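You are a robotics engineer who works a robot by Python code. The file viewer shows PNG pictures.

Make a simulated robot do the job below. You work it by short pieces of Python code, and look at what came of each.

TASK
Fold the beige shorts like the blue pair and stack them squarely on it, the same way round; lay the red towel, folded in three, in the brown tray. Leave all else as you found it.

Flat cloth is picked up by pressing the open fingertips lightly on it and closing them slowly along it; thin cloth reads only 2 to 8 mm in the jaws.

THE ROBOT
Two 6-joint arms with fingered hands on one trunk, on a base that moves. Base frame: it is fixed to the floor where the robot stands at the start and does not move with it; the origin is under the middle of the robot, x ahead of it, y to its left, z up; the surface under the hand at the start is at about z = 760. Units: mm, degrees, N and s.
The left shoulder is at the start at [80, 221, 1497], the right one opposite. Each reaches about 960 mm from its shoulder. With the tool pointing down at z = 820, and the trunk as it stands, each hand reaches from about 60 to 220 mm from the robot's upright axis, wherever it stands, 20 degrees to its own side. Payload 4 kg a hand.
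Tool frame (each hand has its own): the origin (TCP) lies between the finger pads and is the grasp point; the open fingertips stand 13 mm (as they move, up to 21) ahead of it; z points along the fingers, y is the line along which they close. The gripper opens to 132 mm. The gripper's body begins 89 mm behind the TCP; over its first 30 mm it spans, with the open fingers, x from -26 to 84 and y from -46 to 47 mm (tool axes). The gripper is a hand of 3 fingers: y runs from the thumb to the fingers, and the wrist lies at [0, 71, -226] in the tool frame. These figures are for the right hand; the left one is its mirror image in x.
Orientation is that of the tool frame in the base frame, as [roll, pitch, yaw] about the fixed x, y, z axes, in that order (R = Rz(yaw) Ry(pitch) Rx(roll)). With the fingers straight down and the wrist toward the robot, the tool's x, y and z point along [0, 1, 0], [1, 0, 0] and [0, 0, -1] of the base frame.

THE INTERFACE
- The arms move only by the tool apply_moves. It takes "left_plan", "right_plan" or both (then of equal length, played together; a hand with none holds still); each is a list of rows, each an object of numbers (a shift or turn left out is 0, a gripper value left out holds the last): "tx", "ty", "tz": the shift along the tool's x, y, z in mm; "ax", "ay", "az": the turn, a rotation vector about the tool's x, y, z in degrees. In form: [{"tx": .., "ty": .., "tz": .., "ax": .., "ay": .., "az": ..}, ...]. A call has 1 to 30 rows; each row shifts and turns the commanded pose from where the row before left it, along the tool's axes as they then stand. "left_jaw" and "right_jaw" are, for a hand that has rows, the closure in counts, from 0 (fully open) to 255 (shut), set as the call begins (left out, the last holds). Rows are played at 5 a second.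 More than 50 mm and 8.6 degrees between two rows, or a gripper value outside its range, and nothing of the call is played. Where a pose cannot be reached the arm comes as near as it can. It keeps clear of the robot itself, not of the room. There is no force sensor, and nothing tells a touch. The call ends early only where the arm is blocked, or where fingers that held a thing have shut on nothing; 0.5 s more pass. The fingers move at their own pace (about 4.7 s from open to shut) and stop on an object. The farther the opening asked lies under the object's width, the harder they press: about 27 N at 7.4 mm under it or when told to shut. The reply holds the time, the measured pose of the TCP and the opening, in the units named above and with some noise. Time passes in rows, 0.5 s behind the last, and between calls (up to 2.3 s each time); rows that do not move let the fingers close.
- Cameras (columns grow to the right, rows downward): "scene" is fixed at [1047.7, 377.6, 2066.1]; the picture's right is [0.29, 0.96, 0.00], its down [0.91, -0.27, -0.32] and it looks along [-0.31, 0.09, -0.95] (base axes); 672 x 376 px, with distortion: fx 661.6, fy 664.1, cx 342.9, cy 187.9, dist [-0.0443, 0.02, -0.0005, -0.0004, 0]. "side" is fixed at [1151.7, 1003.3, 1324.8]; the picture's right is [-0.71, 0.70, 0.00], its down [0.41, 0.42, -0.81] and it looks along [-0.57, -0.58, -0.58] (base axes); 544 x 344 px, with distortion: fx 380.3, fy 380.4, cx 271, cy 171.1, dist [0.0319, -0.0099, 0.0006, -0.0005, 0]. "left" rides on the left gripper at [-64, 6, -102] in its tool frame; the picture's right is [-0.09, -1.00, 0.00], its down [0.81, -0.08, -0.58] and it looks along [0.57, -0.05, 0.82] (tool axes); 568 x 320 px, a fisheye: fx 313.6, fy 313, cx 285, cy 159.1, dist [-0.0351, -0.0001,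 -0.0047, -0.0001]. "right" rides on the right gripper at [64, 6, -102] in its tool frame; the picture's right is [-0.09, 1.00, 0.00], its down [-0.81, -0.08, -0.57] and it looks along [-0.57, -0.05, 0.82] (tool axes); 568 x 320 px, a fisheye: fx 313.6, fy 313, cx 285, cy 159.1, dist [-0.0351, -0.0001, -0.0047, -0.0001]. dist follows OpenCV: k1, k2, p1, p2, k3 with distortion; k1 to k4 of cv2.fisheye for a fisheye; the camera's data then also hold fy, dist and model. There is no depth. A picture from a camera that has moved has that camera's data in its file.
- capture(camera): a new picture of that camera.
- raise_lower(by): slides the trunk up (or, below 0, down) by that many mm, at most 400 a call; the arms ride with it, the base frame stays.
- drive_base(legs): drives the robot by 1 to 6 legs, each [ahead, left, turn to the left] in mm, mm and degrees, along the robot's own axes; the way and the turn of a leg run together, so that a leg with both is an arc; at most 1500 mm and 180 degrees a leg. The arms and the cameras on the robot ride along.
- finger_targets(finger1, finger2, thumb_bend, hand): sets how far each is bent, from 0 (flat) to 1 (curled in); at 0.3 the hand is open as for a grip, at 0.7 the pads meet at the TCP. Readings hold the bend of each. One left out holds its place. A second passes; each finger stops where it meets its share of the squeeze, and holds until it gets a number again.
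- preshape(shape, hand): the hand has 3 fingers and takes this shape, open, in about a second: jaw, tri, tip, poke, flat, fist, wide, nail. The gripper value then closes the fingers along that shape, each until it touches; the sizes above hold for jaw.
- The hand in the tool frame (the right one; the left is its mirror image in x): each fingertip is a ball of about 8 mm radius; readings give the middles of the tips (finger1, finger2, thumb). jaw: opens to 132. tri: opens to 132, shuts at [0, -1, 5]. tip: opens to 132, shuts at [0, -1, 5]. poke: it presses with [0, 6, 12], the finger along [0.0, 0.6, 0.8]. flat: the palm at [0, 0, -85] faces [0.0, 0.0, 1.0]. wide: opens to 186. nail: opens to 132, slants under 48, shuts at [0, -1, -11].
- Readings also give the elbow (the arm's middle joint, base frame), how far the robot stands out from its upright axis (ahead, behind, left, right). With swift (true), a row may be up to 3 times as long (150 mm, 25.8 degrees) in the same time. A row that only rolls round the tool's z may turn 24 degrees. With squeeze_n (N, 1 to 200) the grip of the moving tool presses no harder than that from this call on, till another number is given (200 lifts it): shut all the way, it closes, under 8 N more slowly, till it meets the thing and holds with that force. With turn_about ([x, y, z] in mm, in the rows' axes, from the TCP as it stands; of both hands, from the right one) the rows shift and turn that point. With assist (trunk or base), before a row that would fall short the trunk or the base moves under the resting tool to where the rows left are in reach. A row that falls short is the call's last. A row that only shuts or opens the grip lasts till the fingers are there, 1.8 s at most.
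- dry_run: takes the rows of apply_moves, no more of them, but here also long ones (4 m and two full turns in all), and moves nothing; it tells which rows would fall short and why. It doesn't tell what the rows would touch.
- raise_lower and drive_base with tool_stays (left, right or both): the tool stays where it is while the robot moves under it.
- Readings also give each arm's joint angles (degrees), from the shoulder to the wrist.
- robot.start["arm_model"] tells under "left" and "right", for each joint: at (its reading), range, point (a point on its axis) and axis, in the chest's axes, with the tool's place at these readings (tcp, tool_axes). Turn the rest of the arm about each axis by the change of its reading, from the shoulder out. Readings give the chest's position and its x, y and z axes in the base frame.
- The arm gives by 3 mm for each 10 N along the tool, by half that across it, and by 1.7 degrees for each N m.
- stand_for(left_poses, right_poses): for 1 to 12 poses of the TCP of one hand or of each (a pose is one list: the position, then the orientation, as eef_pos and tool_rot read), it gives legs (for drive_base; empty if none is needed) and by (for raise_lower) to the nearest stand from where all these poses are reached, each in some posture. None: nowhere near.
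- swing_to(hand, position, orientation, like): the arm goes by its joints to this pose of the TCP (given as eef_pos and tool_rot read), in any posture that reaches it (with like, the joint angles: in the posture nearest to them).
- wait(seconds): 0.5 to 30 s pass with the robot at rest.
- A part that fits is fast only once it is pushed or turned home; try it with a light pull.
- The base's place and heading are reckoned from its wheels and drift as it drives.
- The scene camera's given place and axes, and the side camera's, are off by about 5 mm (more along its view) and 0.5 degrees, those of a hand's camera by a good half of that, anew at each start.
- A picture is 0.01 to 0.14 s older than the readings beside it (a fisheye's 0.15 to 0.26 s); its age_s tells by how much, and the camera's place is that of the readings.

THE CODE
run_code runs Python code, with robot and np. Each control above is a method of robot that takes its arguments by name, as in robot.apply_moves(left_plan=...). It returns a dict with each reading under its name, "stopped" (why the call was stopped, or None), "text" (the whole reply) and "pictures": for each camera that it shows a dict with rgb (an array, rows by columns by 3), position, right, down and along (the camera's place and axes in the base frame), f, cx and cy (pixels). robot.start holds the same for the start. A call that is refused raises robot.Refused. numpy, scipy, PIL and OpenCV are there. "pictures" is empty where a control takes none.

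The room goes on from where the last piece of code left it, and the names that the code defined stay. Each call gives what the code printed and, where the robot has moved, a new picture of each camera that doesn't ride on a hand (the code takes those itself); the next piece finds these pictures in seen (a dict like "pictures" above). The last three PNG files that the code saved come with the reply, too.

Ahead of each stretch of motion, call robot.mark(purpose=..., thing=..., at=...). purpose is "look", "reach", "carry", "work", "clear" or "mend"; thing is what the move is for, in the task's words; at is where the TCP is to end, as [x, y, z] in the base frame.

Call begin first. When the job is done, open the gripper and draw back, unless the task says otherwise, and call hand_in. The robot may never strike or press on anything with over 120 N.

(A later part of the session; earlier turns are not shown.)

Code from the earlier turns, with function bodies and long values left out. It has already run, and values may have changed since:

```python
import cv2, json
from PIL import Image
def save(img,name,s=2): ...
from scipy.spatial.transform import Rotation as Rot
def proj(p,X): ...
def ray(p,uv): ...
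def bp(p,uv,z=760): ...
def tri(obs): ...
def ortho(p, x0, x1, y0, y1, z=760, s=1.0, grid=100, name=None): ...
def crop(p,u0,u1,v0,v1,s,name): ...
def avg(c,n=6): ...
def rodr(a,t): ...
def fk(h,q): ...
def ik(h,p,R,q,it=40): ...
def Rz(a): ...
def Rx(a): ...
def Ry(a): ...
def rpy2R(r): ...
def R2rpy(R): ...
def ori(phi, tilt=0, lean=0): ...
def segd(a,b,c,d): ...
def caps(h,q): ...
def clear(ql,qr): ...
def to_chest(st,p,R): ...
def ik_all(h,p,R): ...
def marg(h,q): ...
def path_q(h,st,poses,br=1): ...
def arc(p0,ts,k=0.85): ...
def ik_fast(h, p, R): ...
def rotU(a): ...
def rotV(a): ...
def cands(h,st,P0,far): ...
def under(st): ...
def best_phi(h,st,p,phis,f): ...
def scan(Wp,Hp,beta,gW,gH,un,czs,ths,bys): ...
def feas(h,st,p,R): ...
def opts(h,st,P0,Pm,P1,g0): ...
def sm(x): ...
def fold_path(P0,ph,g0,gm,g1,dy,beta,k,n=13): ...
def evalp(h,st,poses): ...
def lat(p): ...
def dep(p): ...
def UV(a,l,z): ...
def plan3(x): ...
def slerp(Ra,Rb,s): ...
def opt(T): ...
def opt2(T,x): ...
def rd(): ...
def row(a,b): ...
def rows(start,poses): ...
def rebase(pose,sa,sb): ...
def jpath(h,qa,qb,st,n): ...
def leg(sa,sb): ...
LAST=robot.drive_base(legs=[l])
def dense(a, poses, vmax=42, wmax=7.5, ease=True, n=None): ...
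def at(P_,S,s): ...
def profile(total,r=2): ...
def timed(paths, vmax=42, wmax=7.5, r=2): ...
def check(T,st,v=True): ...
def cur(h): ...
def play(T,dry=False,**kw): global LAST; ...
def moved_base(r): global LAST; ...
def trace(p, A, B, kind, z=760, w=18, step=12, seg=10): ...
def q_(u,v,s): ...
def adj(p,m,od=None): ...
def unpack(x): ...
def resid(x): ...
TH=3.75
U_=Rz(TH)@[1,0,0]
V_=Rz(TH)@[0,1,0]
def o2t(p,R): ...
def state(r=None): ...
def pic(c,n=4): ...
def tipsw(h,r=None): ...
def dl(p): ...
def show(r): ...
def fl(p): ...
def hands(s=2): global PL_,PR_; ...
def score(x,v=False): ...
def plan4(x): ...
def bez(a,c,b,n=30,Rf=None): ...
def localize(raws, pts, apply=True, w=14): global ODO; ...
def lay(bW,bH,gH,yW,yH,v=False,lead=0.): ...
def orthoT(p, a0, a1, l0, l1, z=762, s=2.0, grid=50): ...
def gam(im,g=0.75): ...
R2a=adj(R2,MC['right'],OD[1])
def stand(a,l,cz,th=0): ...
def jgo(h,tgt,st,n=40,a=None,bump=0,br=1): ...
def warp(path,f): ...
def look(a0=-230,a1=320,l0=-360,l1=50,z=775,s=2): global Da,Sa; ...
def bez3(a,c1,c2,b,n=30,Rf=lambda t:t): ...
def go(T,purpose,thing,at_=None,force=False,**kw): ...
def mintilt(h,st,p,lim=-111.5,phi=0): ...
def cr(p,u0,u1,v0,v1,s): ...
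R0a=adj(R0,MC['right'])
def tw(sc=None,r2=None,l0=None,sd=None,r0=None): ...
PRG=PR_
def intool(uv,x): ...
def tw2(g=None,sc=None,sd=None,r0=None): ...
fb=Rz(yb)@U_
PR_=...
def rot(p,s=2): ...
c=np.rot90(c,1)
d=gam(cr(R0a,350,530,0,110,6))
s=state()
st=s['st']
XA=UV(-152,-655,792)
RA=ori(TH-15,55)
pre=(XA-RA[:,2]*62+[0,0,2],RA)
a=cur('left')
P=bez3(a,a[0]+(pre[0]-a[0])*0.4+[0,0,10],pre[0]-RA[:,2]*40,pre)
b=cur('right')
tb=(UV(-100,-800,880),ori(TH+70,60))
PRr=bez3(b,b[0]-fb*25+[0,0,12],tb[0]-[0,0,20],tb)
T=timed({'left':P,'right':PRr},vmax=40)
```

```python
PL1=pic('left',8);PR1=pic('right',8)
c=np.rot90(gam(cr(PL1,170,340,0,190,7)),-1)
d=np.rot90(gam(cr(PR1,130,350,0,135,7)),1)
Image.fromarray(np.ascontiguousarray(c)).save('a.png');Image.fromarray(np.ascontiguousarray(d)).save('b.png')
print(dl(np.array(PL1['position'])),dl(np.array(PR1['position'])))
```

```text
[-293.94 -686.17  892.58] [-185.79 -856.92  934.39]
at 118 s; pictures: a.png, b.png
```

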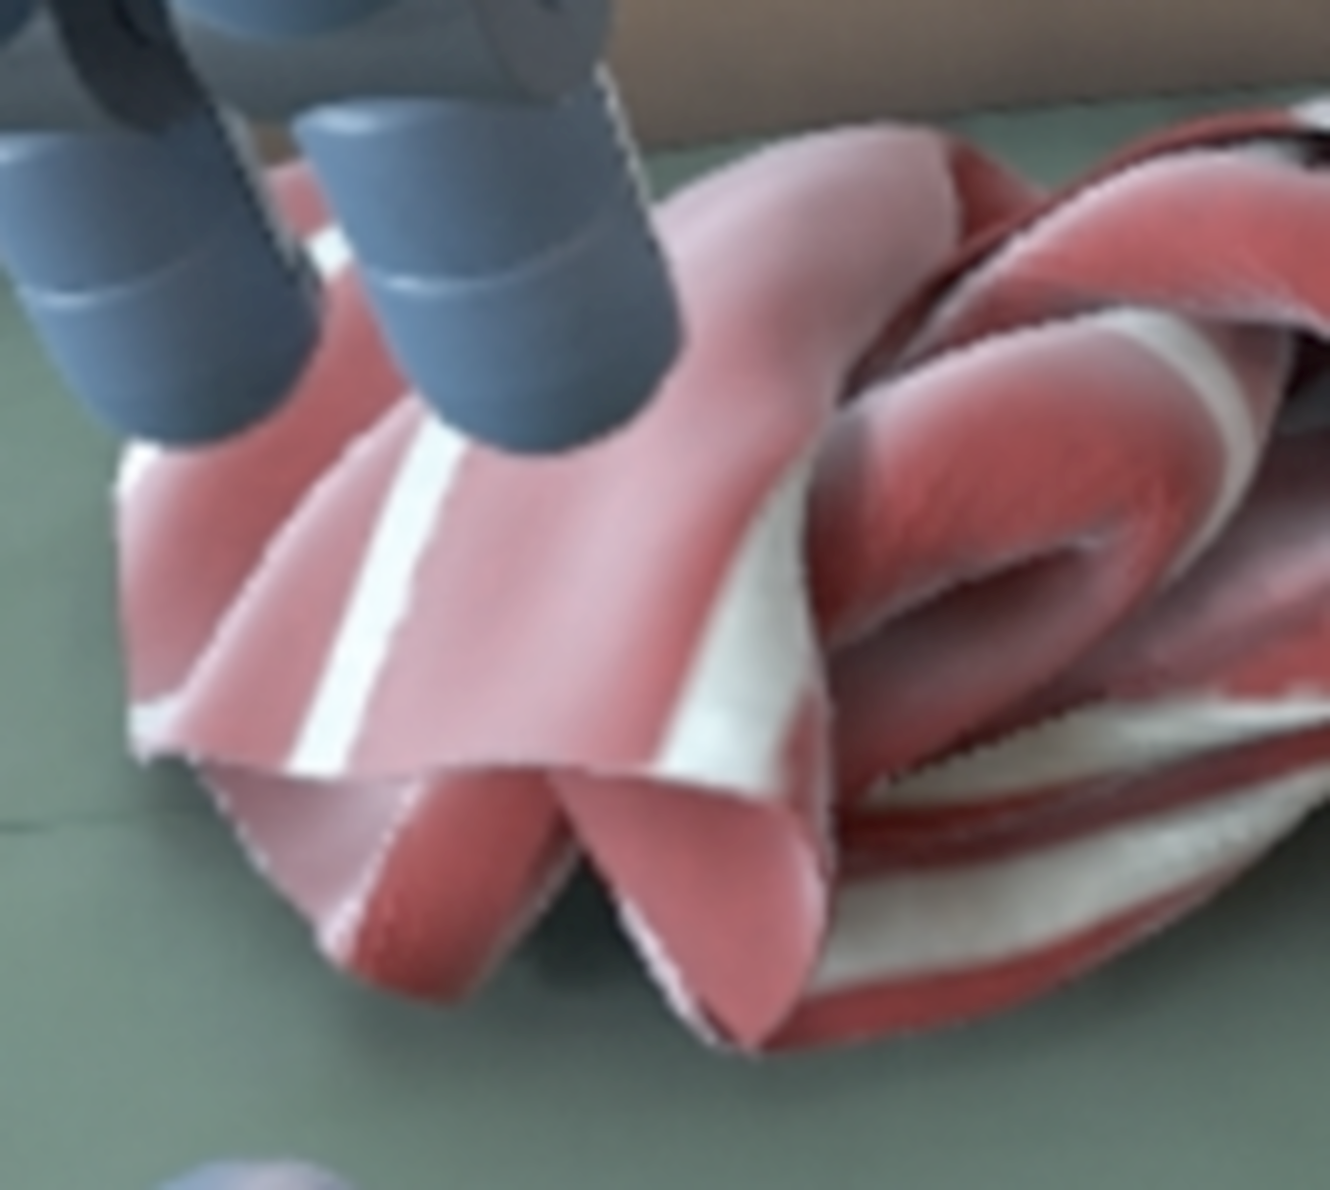

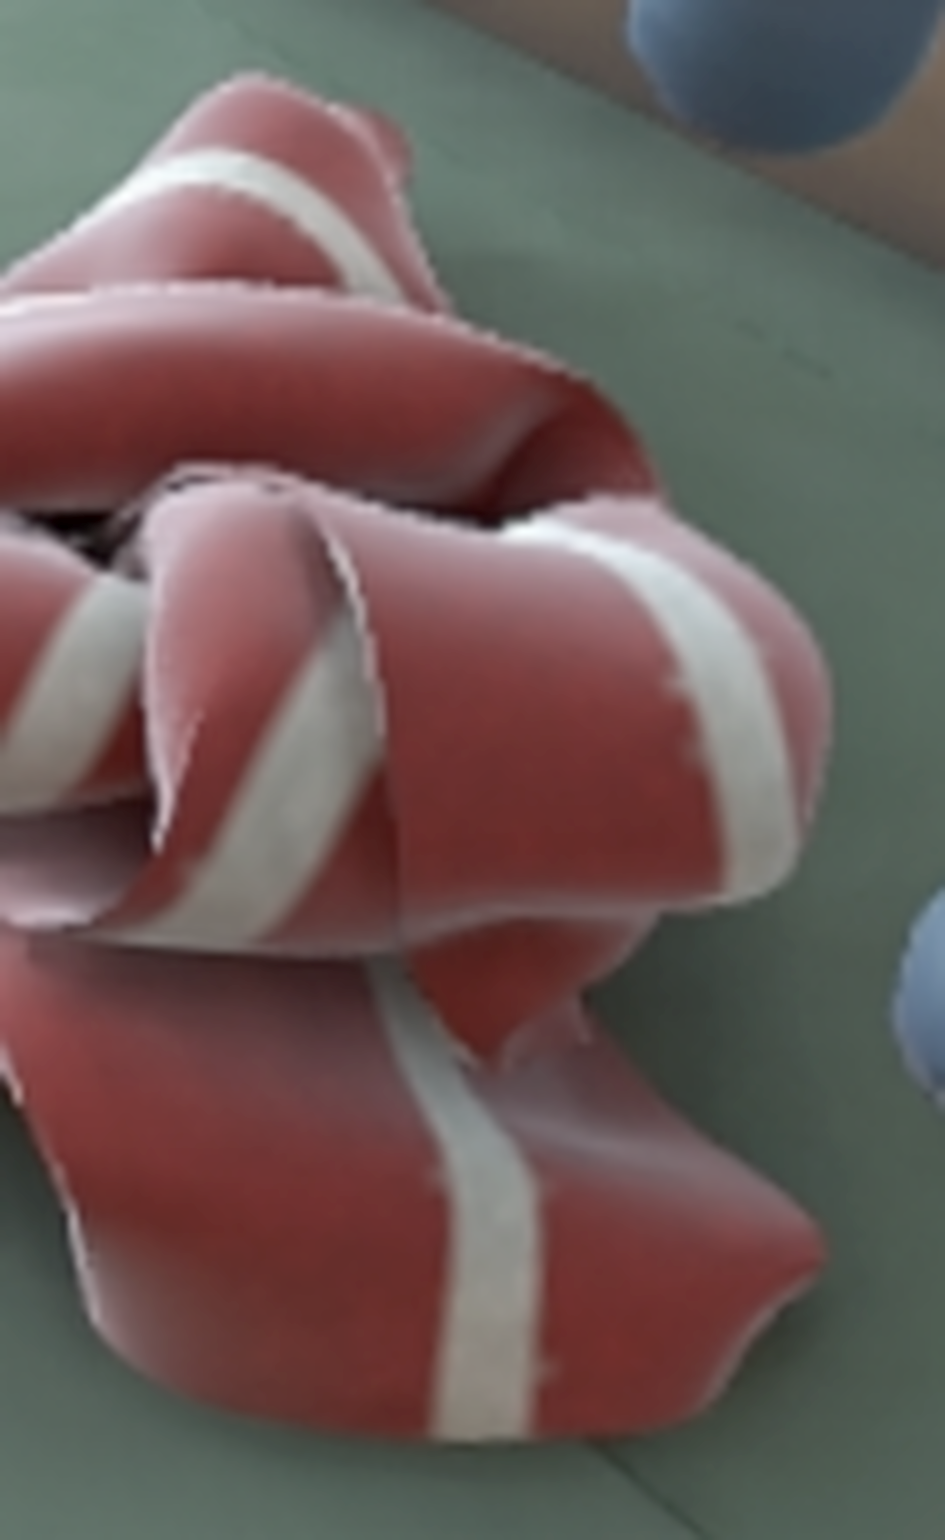

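```python
def qa(x,y): return np.array([170+(y+.5)/7-.5,(1329-x+.5)/7-.5])
def ondep(p,uv,d):
    r=ray(p,uv)[0];o=np.array(p['position']);t=(d-dep(o))/(r@U_);return dl(o+t*r)
for nm,xy in dict(tip=(755,1047),s1=(715,782),s1r=(775,795),apex=(826,880),s2=(315,772),se=(550,770),se2=(650,940)).items():
    print(nm,[ondep(PL1,qa(*xy),d).round(0) for d in (-160,-150,-135)])
# stripe end seen in R2a crop (u160..310, x6, offset 900)
r2=lambda x,y: np.array([160+(x-900+.5)/6-.5,(y+.5)/6-.5])
X,e=tri([(PL1,qa(715,782)),(R2a,r2(1665,290))]);print(dl(X),e)
X,e=tri([(PL1,qa(315,772)),(R2a,r2(1505,472))]);print(dl(X),e)
S1=pic('scene',8);D1=pic('side',8)
u,v=proj(D1,UV(-155,-654,790)).astype(int); a=cr(D1,u-30,u+30,v-25,v+25,14)
u,v=proj(S1,UV(-155,-654,790)).astype(int); b=gam(cr(S1,u-30,u+30,v-20,v+30,14))
Image.fromarray(np.hstack([a,b])).save('a.png')
print(proj(D1,UV(-155,-654,790)),proj(S1,UV(-155,-654,790)))
```

```text
tip [array([-160., -658.,  776.]), array([-150., -655.,  767.]), array([-135., -652.,  754.])]
s1 [array([-160., -658.,  802.]), array([-150., -656.,  796.]), array([-135., -653.,  785.])]
s1r [array([-160., -662.,  801.]), array([-150., -660.,  794.]), array([-135., -658.,  784.])]
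apex [array([-160., -665.,  793.]), array([-150., -664.,  785.]), array([-135., -661.,  774.])]
s2 [array([-160., -627.,  806.]), array([-150., -622.,  799.]), array([-135., -616.,  789.])]
se [array([-160., -645.,  804.]), array([-150., -642.,  798.]), array([-135., -638.,  788.])]
se2 [array([-160., -650.,  788.]), array([-150., -648.,  780.]), array([-135., -644.,  768.])]
[-154.85 -656.03  798.97] [0.8, 0.8]
[-123.21 -609.32  781.83] [1.2, 1.2]
[196.02 126.07] [172.57 241.63]
at 118 s; pictures: a.png
```

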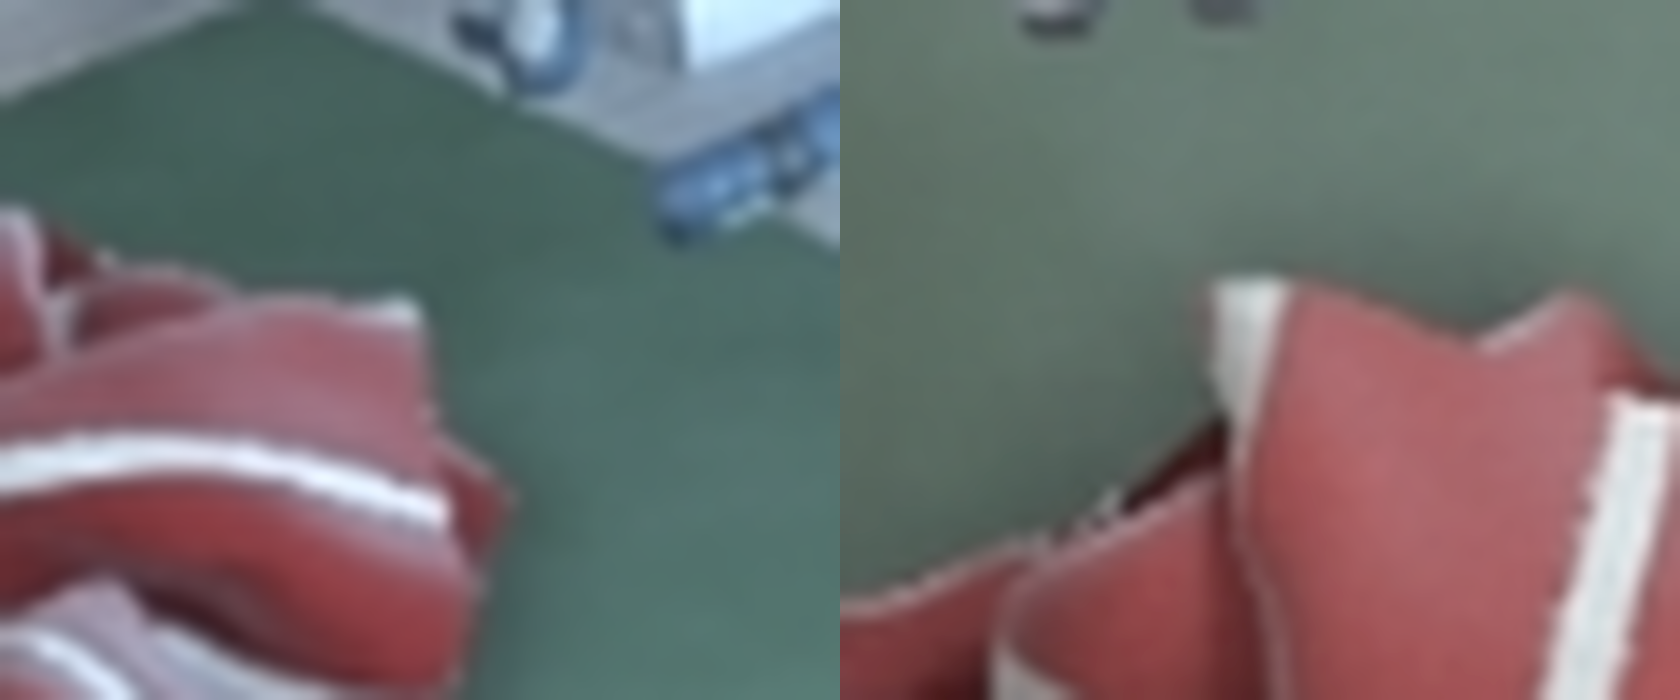

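```python
def Rzt(a):
    c,s_=np.cos(np.radians(a)),np.sin(np.radians(a));return np.array([[c,-s_,0],[s_,c,0],[0,0,1]])
RA=ori(TH-8,56)@Rzt(50)
print('y axis',RA[:,1]@U_,RA[:,1]@V_,RA[2,1])
if RA[:,1]@V_>0: RA=ori(TH-8,56)@Rzt(-50)
print('y axis',RA[:,1]@U_,RA[:,1]@V_,RA[2,1])
thumbL=np.array([0,-20.5,4.2])
def tcpA(d,l,z): return UV(d,l,z)-RA@thumbL
gA=(tcpA(-141,-654,789),RA); pre=(tcpA(-172,-654,790),RA)
print(dl(gA[0]),dl(pre[0]))
a=cur('left')
P=bez3(a,a[0]+[0,0,-8],pre[0]-U_*8,pre)
T=timed({'left':P},vmax=30)
Q=check(T,st);check({'left':[gA]},st)
for nm,v in dict(cam=[-84,-20,-89],f1=[12,20,4.5],f2=[-12,20,4.5]).items(): print(nm,dl(gA[0]+RA@np.array(v)))
go(T,'reach','red towel (free corner)',at_=gA[0],left_jaw=208)
hands(2)
```

```text
y axis 0.249331421692712 -0.8086140465584418 0.5328950796029862
y axis 0.249331421692712 -0.8086140465584418 0.5328950796029862
[-139.34 -670.09  802.27] [-170.34 -670.09  803.27]
left 9 rows; Lmax 679 margin 25.7 max dq [0.82 3.08 5.78 3.77 2.42 2.83] zmin 803.3 end [-69.    21.08  51.39 -36.19 -89.35  31.69]
clear [33, 28, 21, 17, 15, 16, 19, 22, 21]
left 1 rows; Lmax 689 margin 29.0 max dq 0 zmin 802.3 end [-65.68  23.97  46.66 -37.18 -85.99  30.26]
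clear [34]
cam [-260.54 -692.11  788.04]
f1 [-124.49 -679.86  818.04]
f2 [-136.82 -693.71  802.79]
t 119.9 stopped None stand [ 176.31  300.05    4.02 1440.2 ]
  left pos [611.52 125.71 802.3 ] dl [-170.77 -671.56  802.3 ] err [-0.34 -1.49 -0.97] gap 23.8 bend [0.63, 0.63, 0.63] 
     tips [[-12.1, 20.7, 4.4], [12.3, 19.4, 5.3], [-0.3, -20.5, 2.9]] tipz [803.14 817.46 789.6 ] q [-69.2  21.7  50.9 -36.4 -89.5  31.7]
  right pos [690.76   0.52 879.9 ] dl [ -99.88 -801.66  879.9 ] err [ 0.23 -1.65 -0.1 ] gap 38.0 bend [0.59, 0.59, 0.58] 
     tips [[11.5, 27.2, 4.7], [-11.8, 25.6, 4.6], [-0.5, -27.6, 4.4]] tipz [901.16 899.78 853.78] q [  36.9    9.5   83.2   19.4  -98.1 -104.4]
at 120 s; pictures: scene, side, left.png, right.png
```

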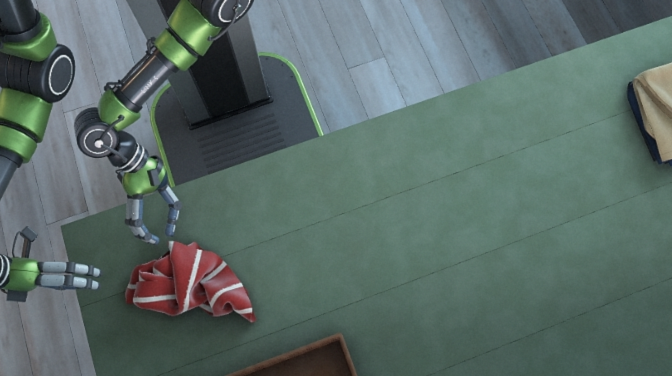

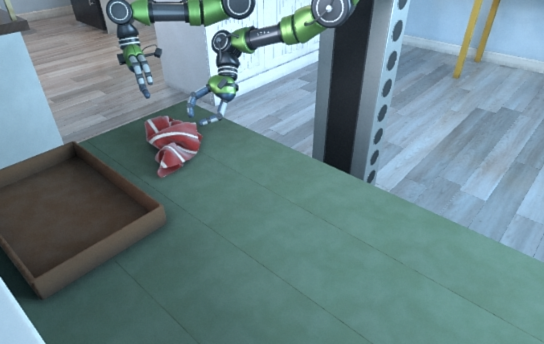

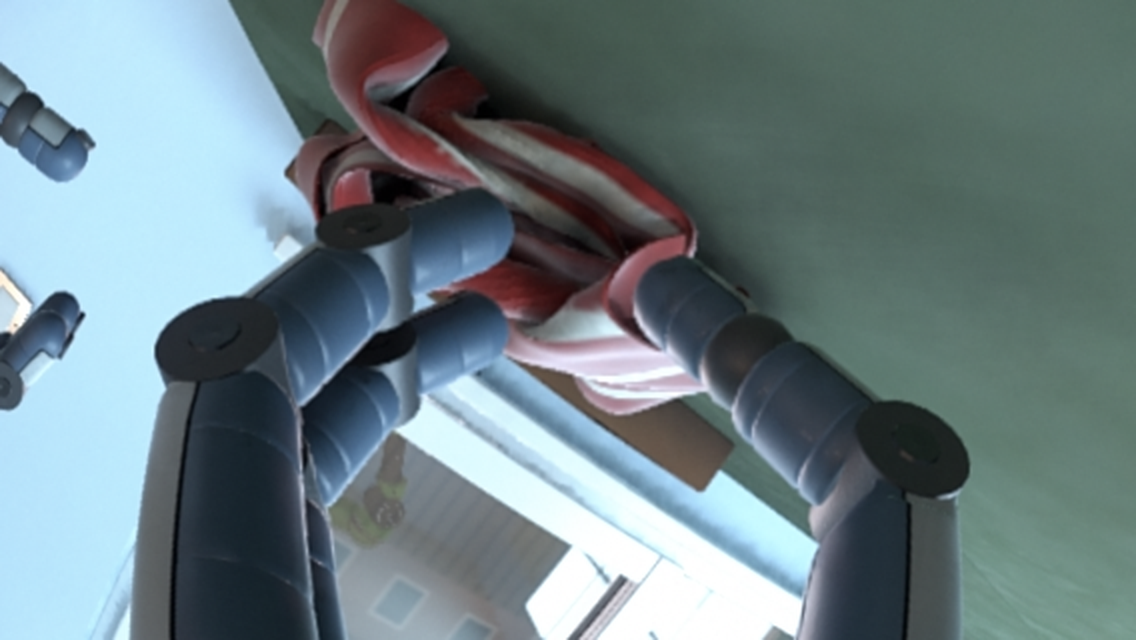

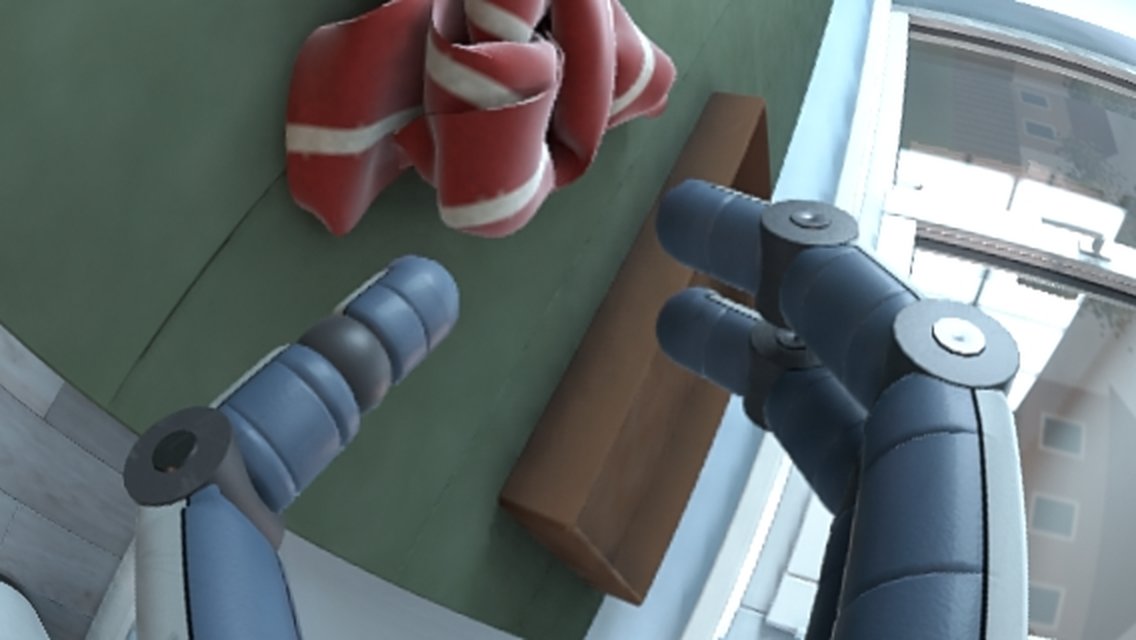

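```python
PL2=pic('left',8)
im=gam(cr(PL2,230,400,70,220,7)).copy()
def ov(im,p,X,u0,v0,s,col,rad=None):
    uv=proj(p,X);c=((uv-[u0,v0]+.5)*s-.5).astype(int)
    r_=3 if rad is None else int(rad/np.linalg.norm(X-p['position'])*p['f']*s)
    cv2.circle(im,(int(c[0]),int(c[1])),r_,col,1 if rad else -1)
tw=tipsw('left');print([dl(t) for t in tw])
ov(im,PL2,tw[2],230,70,7,(255,255,0),8)
ov(im,PL2,UV(-155,-654,789),230,70,7,(0,255,0),8);ov(im,PL2,UV(-141,-654,789),230,70,7,(0,255,255),8)
for X in (UV(-155,-656,799),UV(-155,-664.5,789),UV(-155,-656.5,771.5)): ov(im,PL2,X,230,70,7,(0,0,255))
Image.fromarray(im).save('a.png')
```

```text
[array([-168.2 , -695.79,  803.14]), array([-155.25, -680.79,  817.46]), array([-173.67, -655.47,  789.6 ])]
at 120 s; pictures: a.png
```

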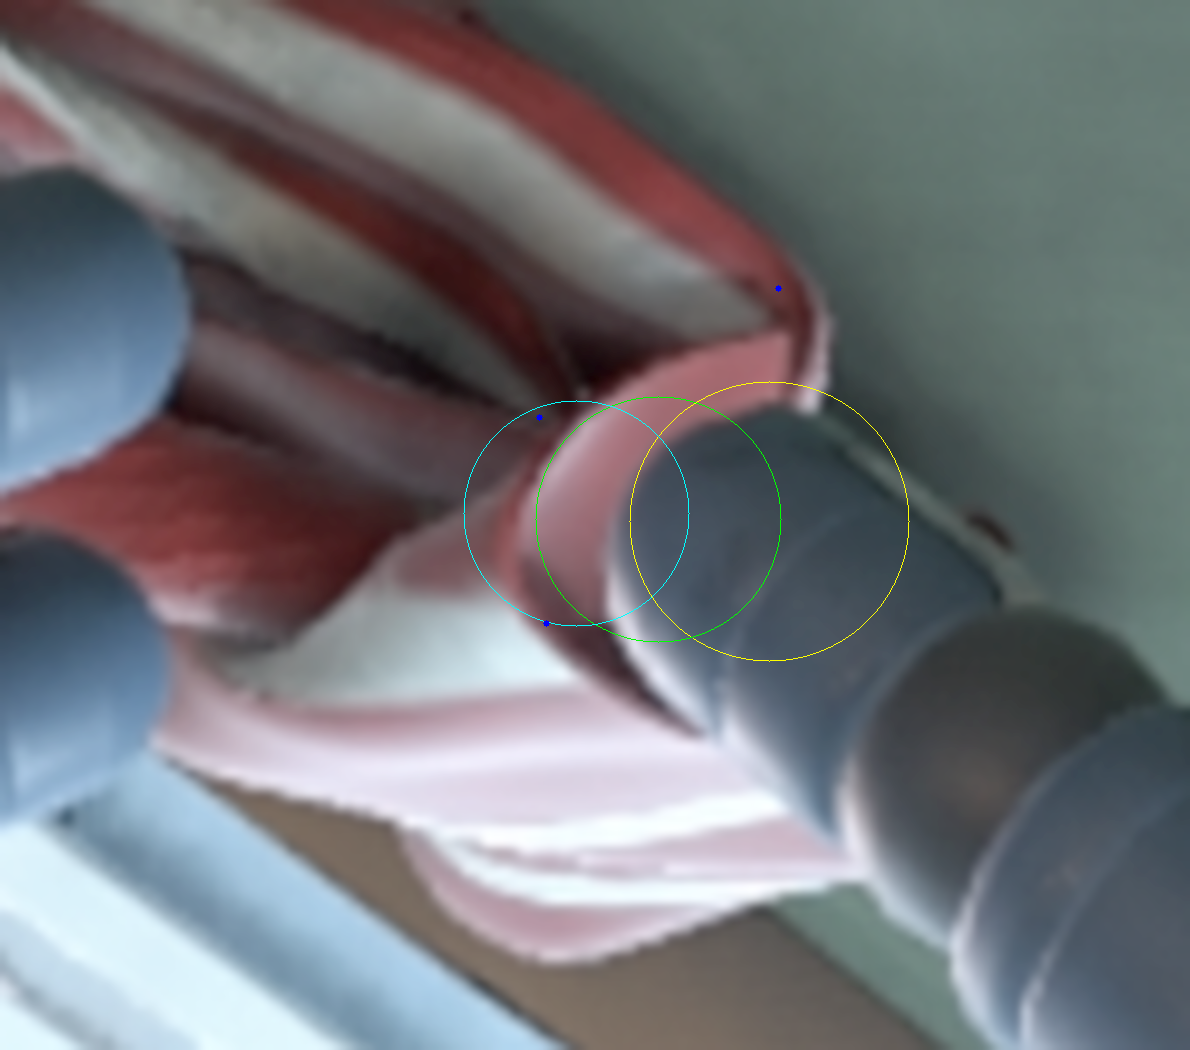

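```python
def mg(h,st,p,R):
    s_,L=ik_all(h,*to_chest(st,p,R))
    if not s_: return None,L
    return s_[1],L
for cz in (1440,1587):
  st_=stand(-594,-469,cz,TH) 
  print('chest',cz)
  for (d,z) in ((-100,1340),(-100,1150),(0,1100),(-100,950),(-230,800),(-80,790),(100,800)):
    row=[]
    for lean in (30,45,60,75):
        o=[]
        for rho in (-30,0,30,60,90):
            q,L=mg('left',st_,UV(d,-469+150,z),ori(TH,rho,-lean))
            o.append('  x' if q is None or L>712 else '%3d'%marg('left',q))
        row.append(' '.join(o))
    print((d,z),' | '.join(row))
```

```text
chest 1440
(-100, 1340) -29 -37 -42 -36  -6 | -22 -30 -35 -29  -5 | -14 -24 -29 -25  -8 |  -7 -19 -26 -24 -12
(-100, 1150) -43 -45 -36  -9   7 | -37 -39 -32 -11  14 | -30 -34 -30 -14  10 | -25 -31 -29 -17   1
(0, 1100)   x -37 -23   2  28 |   x -33 -21   0  31 |   x -30 -20  -3  20 |   x -28 -20  -7  11
(-100, 950) -36 -29  -9  24  38 | -33 -27 -10  16  43 | -30 -25 -12   8  32 |   x -24 -13   2  21
(-230, 800) -23 -12  13  36  36 | -21 -13   7  34  42 |   x -13   2  23  41 |   x -10   0  15  31
(-80, 790)   x   0  16  48  56 |   x   x  14  39  60 |   x   x  14  32  48 |   x   x   x   x   x
(100, 800)   x   x   x  43   x |   x   x   x   x   x |   x   x   x   x   x |   x   x   x   x   x
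chest 1587
(-100, 1340) -40 -45 -40 -16   2 | -34 -38 -35 -16   9 | -27 -33 -31 -18   5 | -21 -29 -30 -20  -2
(-100, 1150) -42 -35 -16  16  29 | -38 -32 -17   9  34 | -35 -30 -18   2  26 | -32 -29 -19  -3  15
(0, 1100)   x -19  -4  24  50 |   x -17  -4  19  49 |   x   x  -5  13  37 |   x   x  -3   9  27
(-100, 950)   x  -6  13  46  52 |   x  -3  10  37  59 |   x   x   9  28  49 |   x   x   x  25  40
(-230, 800)   x  16  37  50   x |   x   x  33  48   x |   x   x   x   x   x |   x   x   x   x   x
(-80, 790)   x   x   x   x   x |   x   x   x   x   x |   x   x   x   x   x |   x   x   x   x   x
(100, 800)   x   x   x   x   x |   x   x   x   x   x |   x   x   x   x   x |   x   x   x   x   x
at 120 s; pictures: none, as the robot has not moved
```

```python
a=cur('left')
g1=(tcpA(-157,-650.5,788),RA); g2=(tcpA(-140,-650,788.5),RA)
T={'left':[((a[0]+g1[0])/2+V_*1,RA),g1,((g1[0]+g2[0])/2+U_*1.5,RA),g2]}
go(T,'reach','red towel (free corner)')
T={'left':[(g2[0]-RA[:,1]*x,RA) for x in (1.5,3,4.5,6,6,6)]}
play(T,left_jaw=255)
hands(2)
```

```text
Traceback (most recent call last):
  File "code88", line 4, in <module>
    go(T,'reach','red towel (free corner)')
    ~~^^^^^^^^^^^^^^^^^^^^^^^^^^^^^^^^^^^^^
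  File "code51", line 5, in go
    a_={h+'_plan':rows(cur(h),T[h][k-1::k][:-1]+[T[h][-1]] if k>1 else T[h]) for h in T};txt=robot.dry_run(**a_)['text']
                  ~~~~^^^^^^^^^^^^^^^^^^^^^^^^^^^^^^^^^^^^^^^^^^^^^^^^^^^^^^
  File "code17", line 17, in rows
    for b in poses: o.append(row(a,b));a=b
                             ~~~^^^^^
TypeError: 'list' object is not callable
at 120 s; pictures: none, as the robot has not moved
```

```python
def row(a,b):
    t=a[1].T@(b[0]-a[0]); w=np.degrees(Rot.from_matrix(a[1].T@b[1]).as_rotvec())
    return dict(zip(('tx','ty','tz','ax','ay','az'),[round(float(v),3) for v in np.r_[t,w]]))
a=cur('left')
g1=(tcpA(-157,-650.5,788),RA); g2=(tcpA(-140,-650,788.5),RA)
T={'left':[((a[0]+g1[0])/2+V_*1,RA),g1,((g1[0]+g2[0])/2+U_*1.5,RA),g2]}
if go(T,'reach','red towel (free corner)'):
    T={'left':[(g2[0]-RA[:,1]*x,RA) for x in (1.5,3,4.5,6,6,6)]}
    play(T,left_jaw=255)
hands(2)
```

```text
t 121.1 stopped None stand [ 176.31  300.05    4.02 1440.2 ]
  left pos [643.36 131.9  800.7 ] dl [-138.59 -667.47  800.7 ] err [-0.16 -1.39 -1.07] gap 24.0 bend [0.63, 0.63, 0.63] 
     tips [[-12.1, 20.7, 4.4], [12.3, 19.4, 5.3], [-0.3, -20.5, 2.9]] tipz [801.54 815.83 788.  ] q [-65.6  23.8  47.3 -37.4 -86.2  29.8]
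  right pos [690.96   0.53 879.9 ] dl [ -99.68 -801.67  879.9 ] err [ 0.43 -1.65 -0.1 ] gap 38.0 bend [0.59, 0.59, 0.58] 
     tips [[11.5, 27.2, 4.7], [-11.8, 25.6, 4.6], [-0.5, -27.6, 4.4]] tipz [901.16 899.78 853.78] q [  36.9    9.5   83.2   19.4  -98.1 -104.4]
t 122.9 stopped None stand [ 176.31  300.05    4.02 1440.2 ]
  left pos [641.02 136.48 797.8 ] dl [-140.63 -662.74  797.8 ] err [-0.69 -1.55 -0.78] gap 0.0 bend [0.71, 0.71, 0.7] 
     tips [[-12.5, 2.8, 5.2], [12.4, 4.2, 5.4], [0.5, -4.7, 5.1]] tipz [788.43 804.87 792.76] q [-65.6  23.   48.1 -37.4 -86.2  29.8]
  right pos [690.86   0.43 879.9 ] dl [ -99.79 -801.76  879.9 ] err [ 0.33 -1.75 -0.1 ] gap 38.0 bend [0.59, 0.59, 0.58] 
     tips [[11.5, 27.2, 4.7], [-11.8, 25.6, 4.6], [-0.5, -27.6, 4.4]] tipz [901.16 899.78 853.78] q [  36.9    9.5   83.2   19.4  -98.1 -104.4]
at 123 s; pictures: scene, side, left.png, right.png
```

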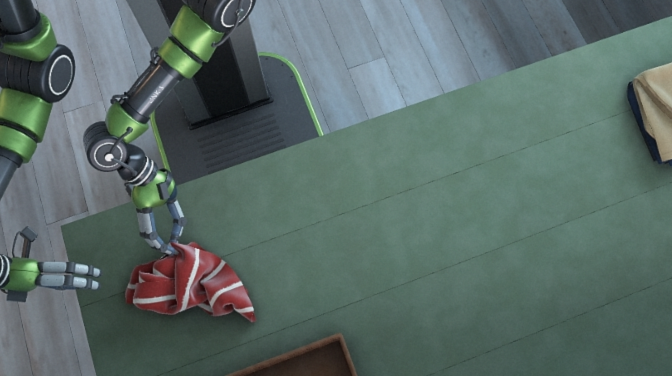

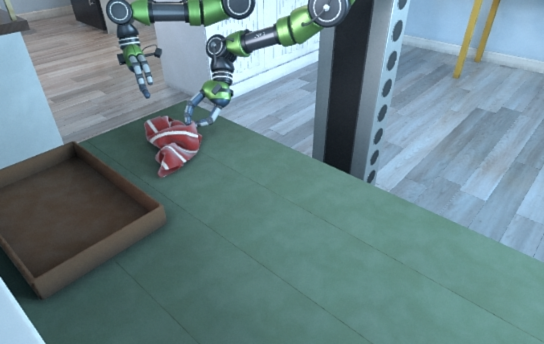

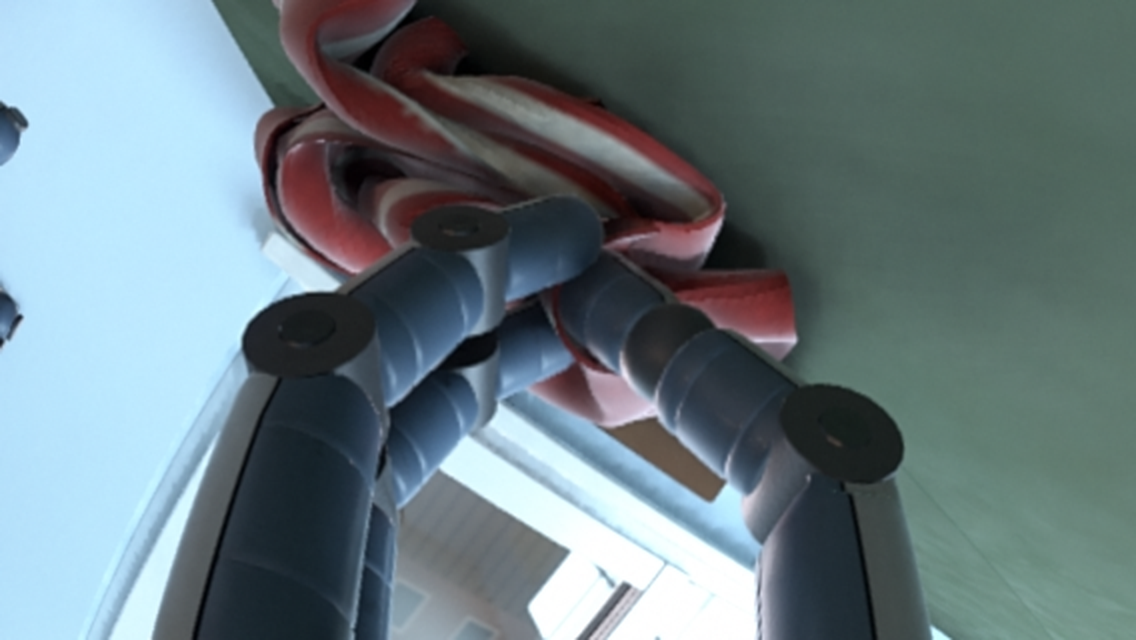

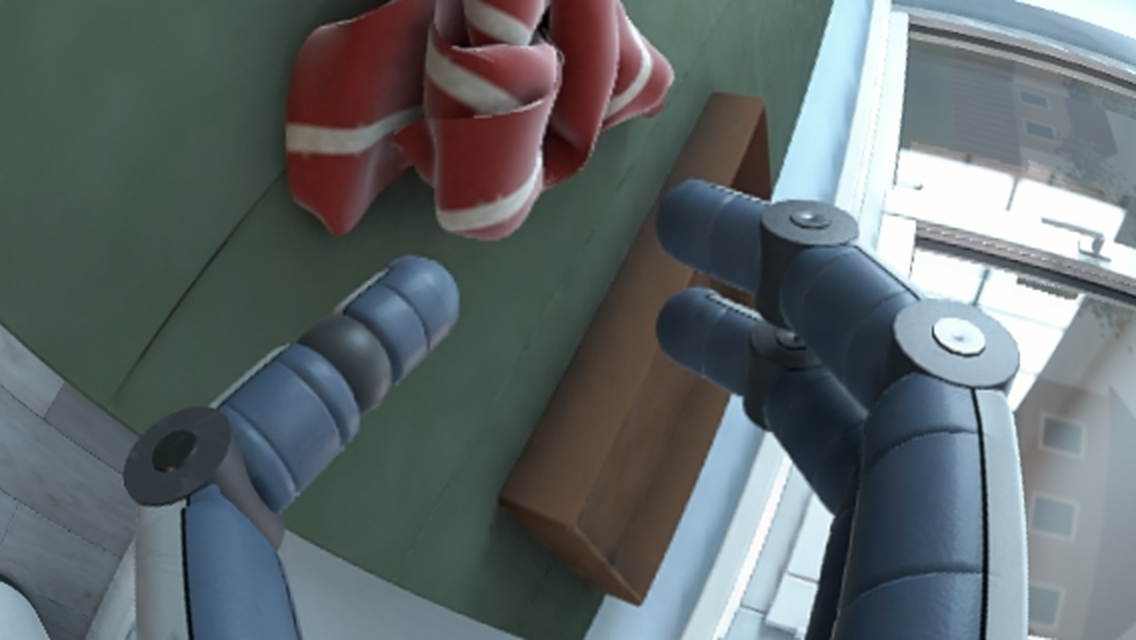

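```python
a=cur('left')
RHL=ori(TH,85,-50)
tg=(UV(-80,-440,1070),RHL)
P=bez3(a,a[0]+[0,0,130],tg[0]-V_*90-[0,0,70],tg)
T=timed({'left':P},vmax=36,r=3)
Q=check(T,st)
go(T,'work','red towel (lift by its corner to unravel it)')
hands(2)
```

```text
left 14 rows; Lmax 675 margin 24.7 max dq [ 8.29  5.16 11.8  10.47  3.17  8.31] zmin 807.0 end [ -4.03 -11.46 122.3   34.67 -78.73 -41.3 ]
clear [38, 32, 30, 41, 68, 103, 142, 183, 224, 254, 282, 304, 318, 318]
t 126.5 stopped None stand [ 176.31  300.05    4.02 1440.2 ]
  left pos [ 686.67  361.5  1070.  ] dl [ -80.35 -441.19 1070.  ] err [-0.28 -1.21  0.  ] gap 0.0 bend [0.72, 0.71, 0.7] 
     tips [[-12.5, 2.8, 5.2], [12.4, 4.2, 5.4], [0.5, -4.5, 3.9]] tipz [1073.29 1073.06 1065.25] q [ -4.9 -11.2 122.6  33.9 -78.5 -40.6]
  right pos [690.86   0.83 880.  ] dl [ -99.77 -801.36  880.  ] err [ 0.32 -1.35  0.  ] gap 38.0 bend [0.59, 0.59, 0.58] 
     tips [[11.5, 27.2, 4.7], [-11.8, 25.6, 4.6], [-0.5, -27.6, 4.4]] tipz [901.28 899.86 853.88] q [  37.     9.6   83.1   19.4  -98.1 -104.5]
at 130 s; pictures: scene, side, left.png, right.png
```

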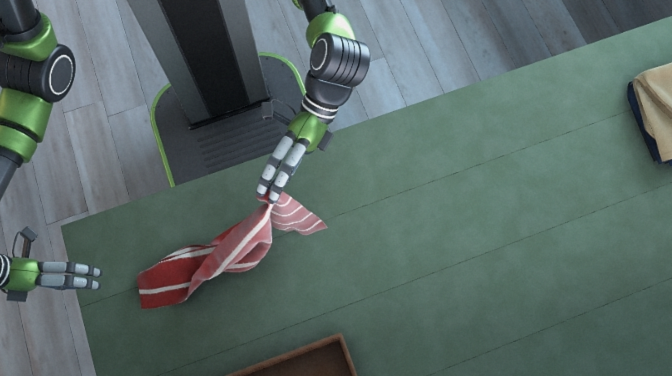

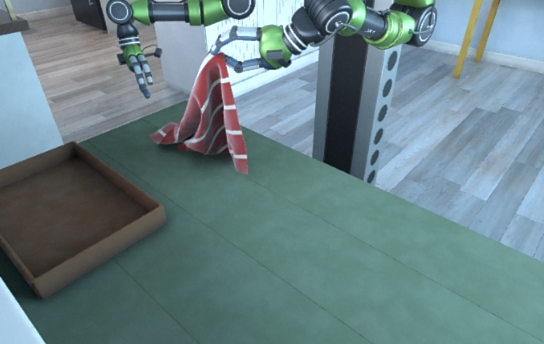

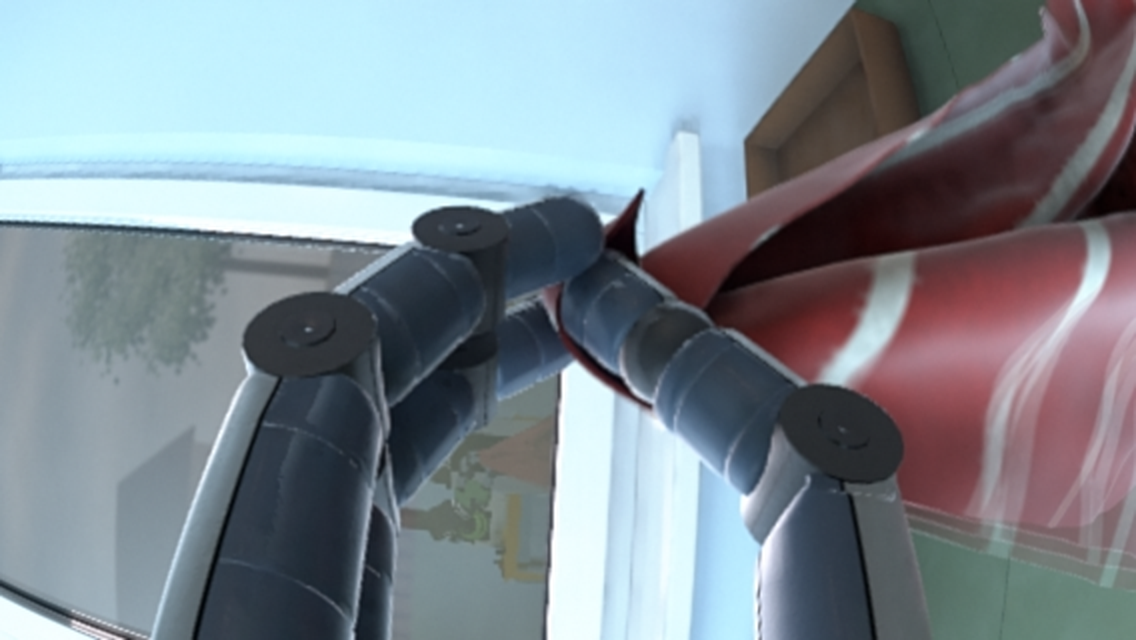

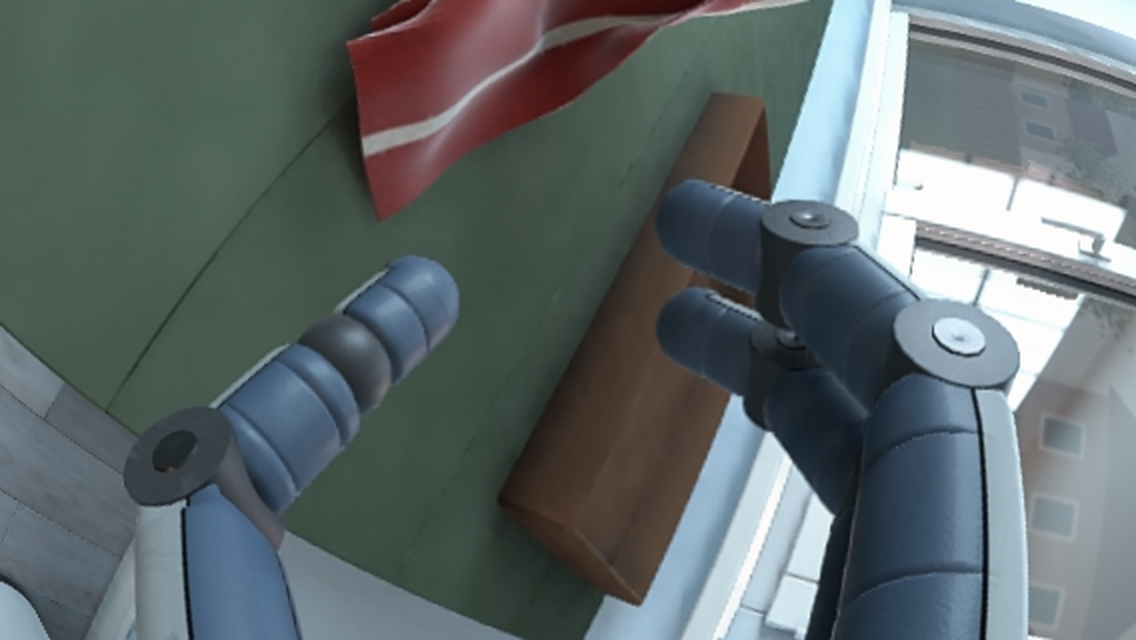

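```python
S2=pic('scene',6);D2=pic('side',6);PR2=pic('right',4);PL2=pic('left',4)
Image.fromarray(gam(cr(S2,120,350,170,325,7))).save('a.png')
Image.fromarray(cr(D2,135,275,35,190,8)).save('b.png')
save(PL2['rgb'],'left.png',2)
```

```text
at 130 s; pictures: a.png, b.png, left.png
```

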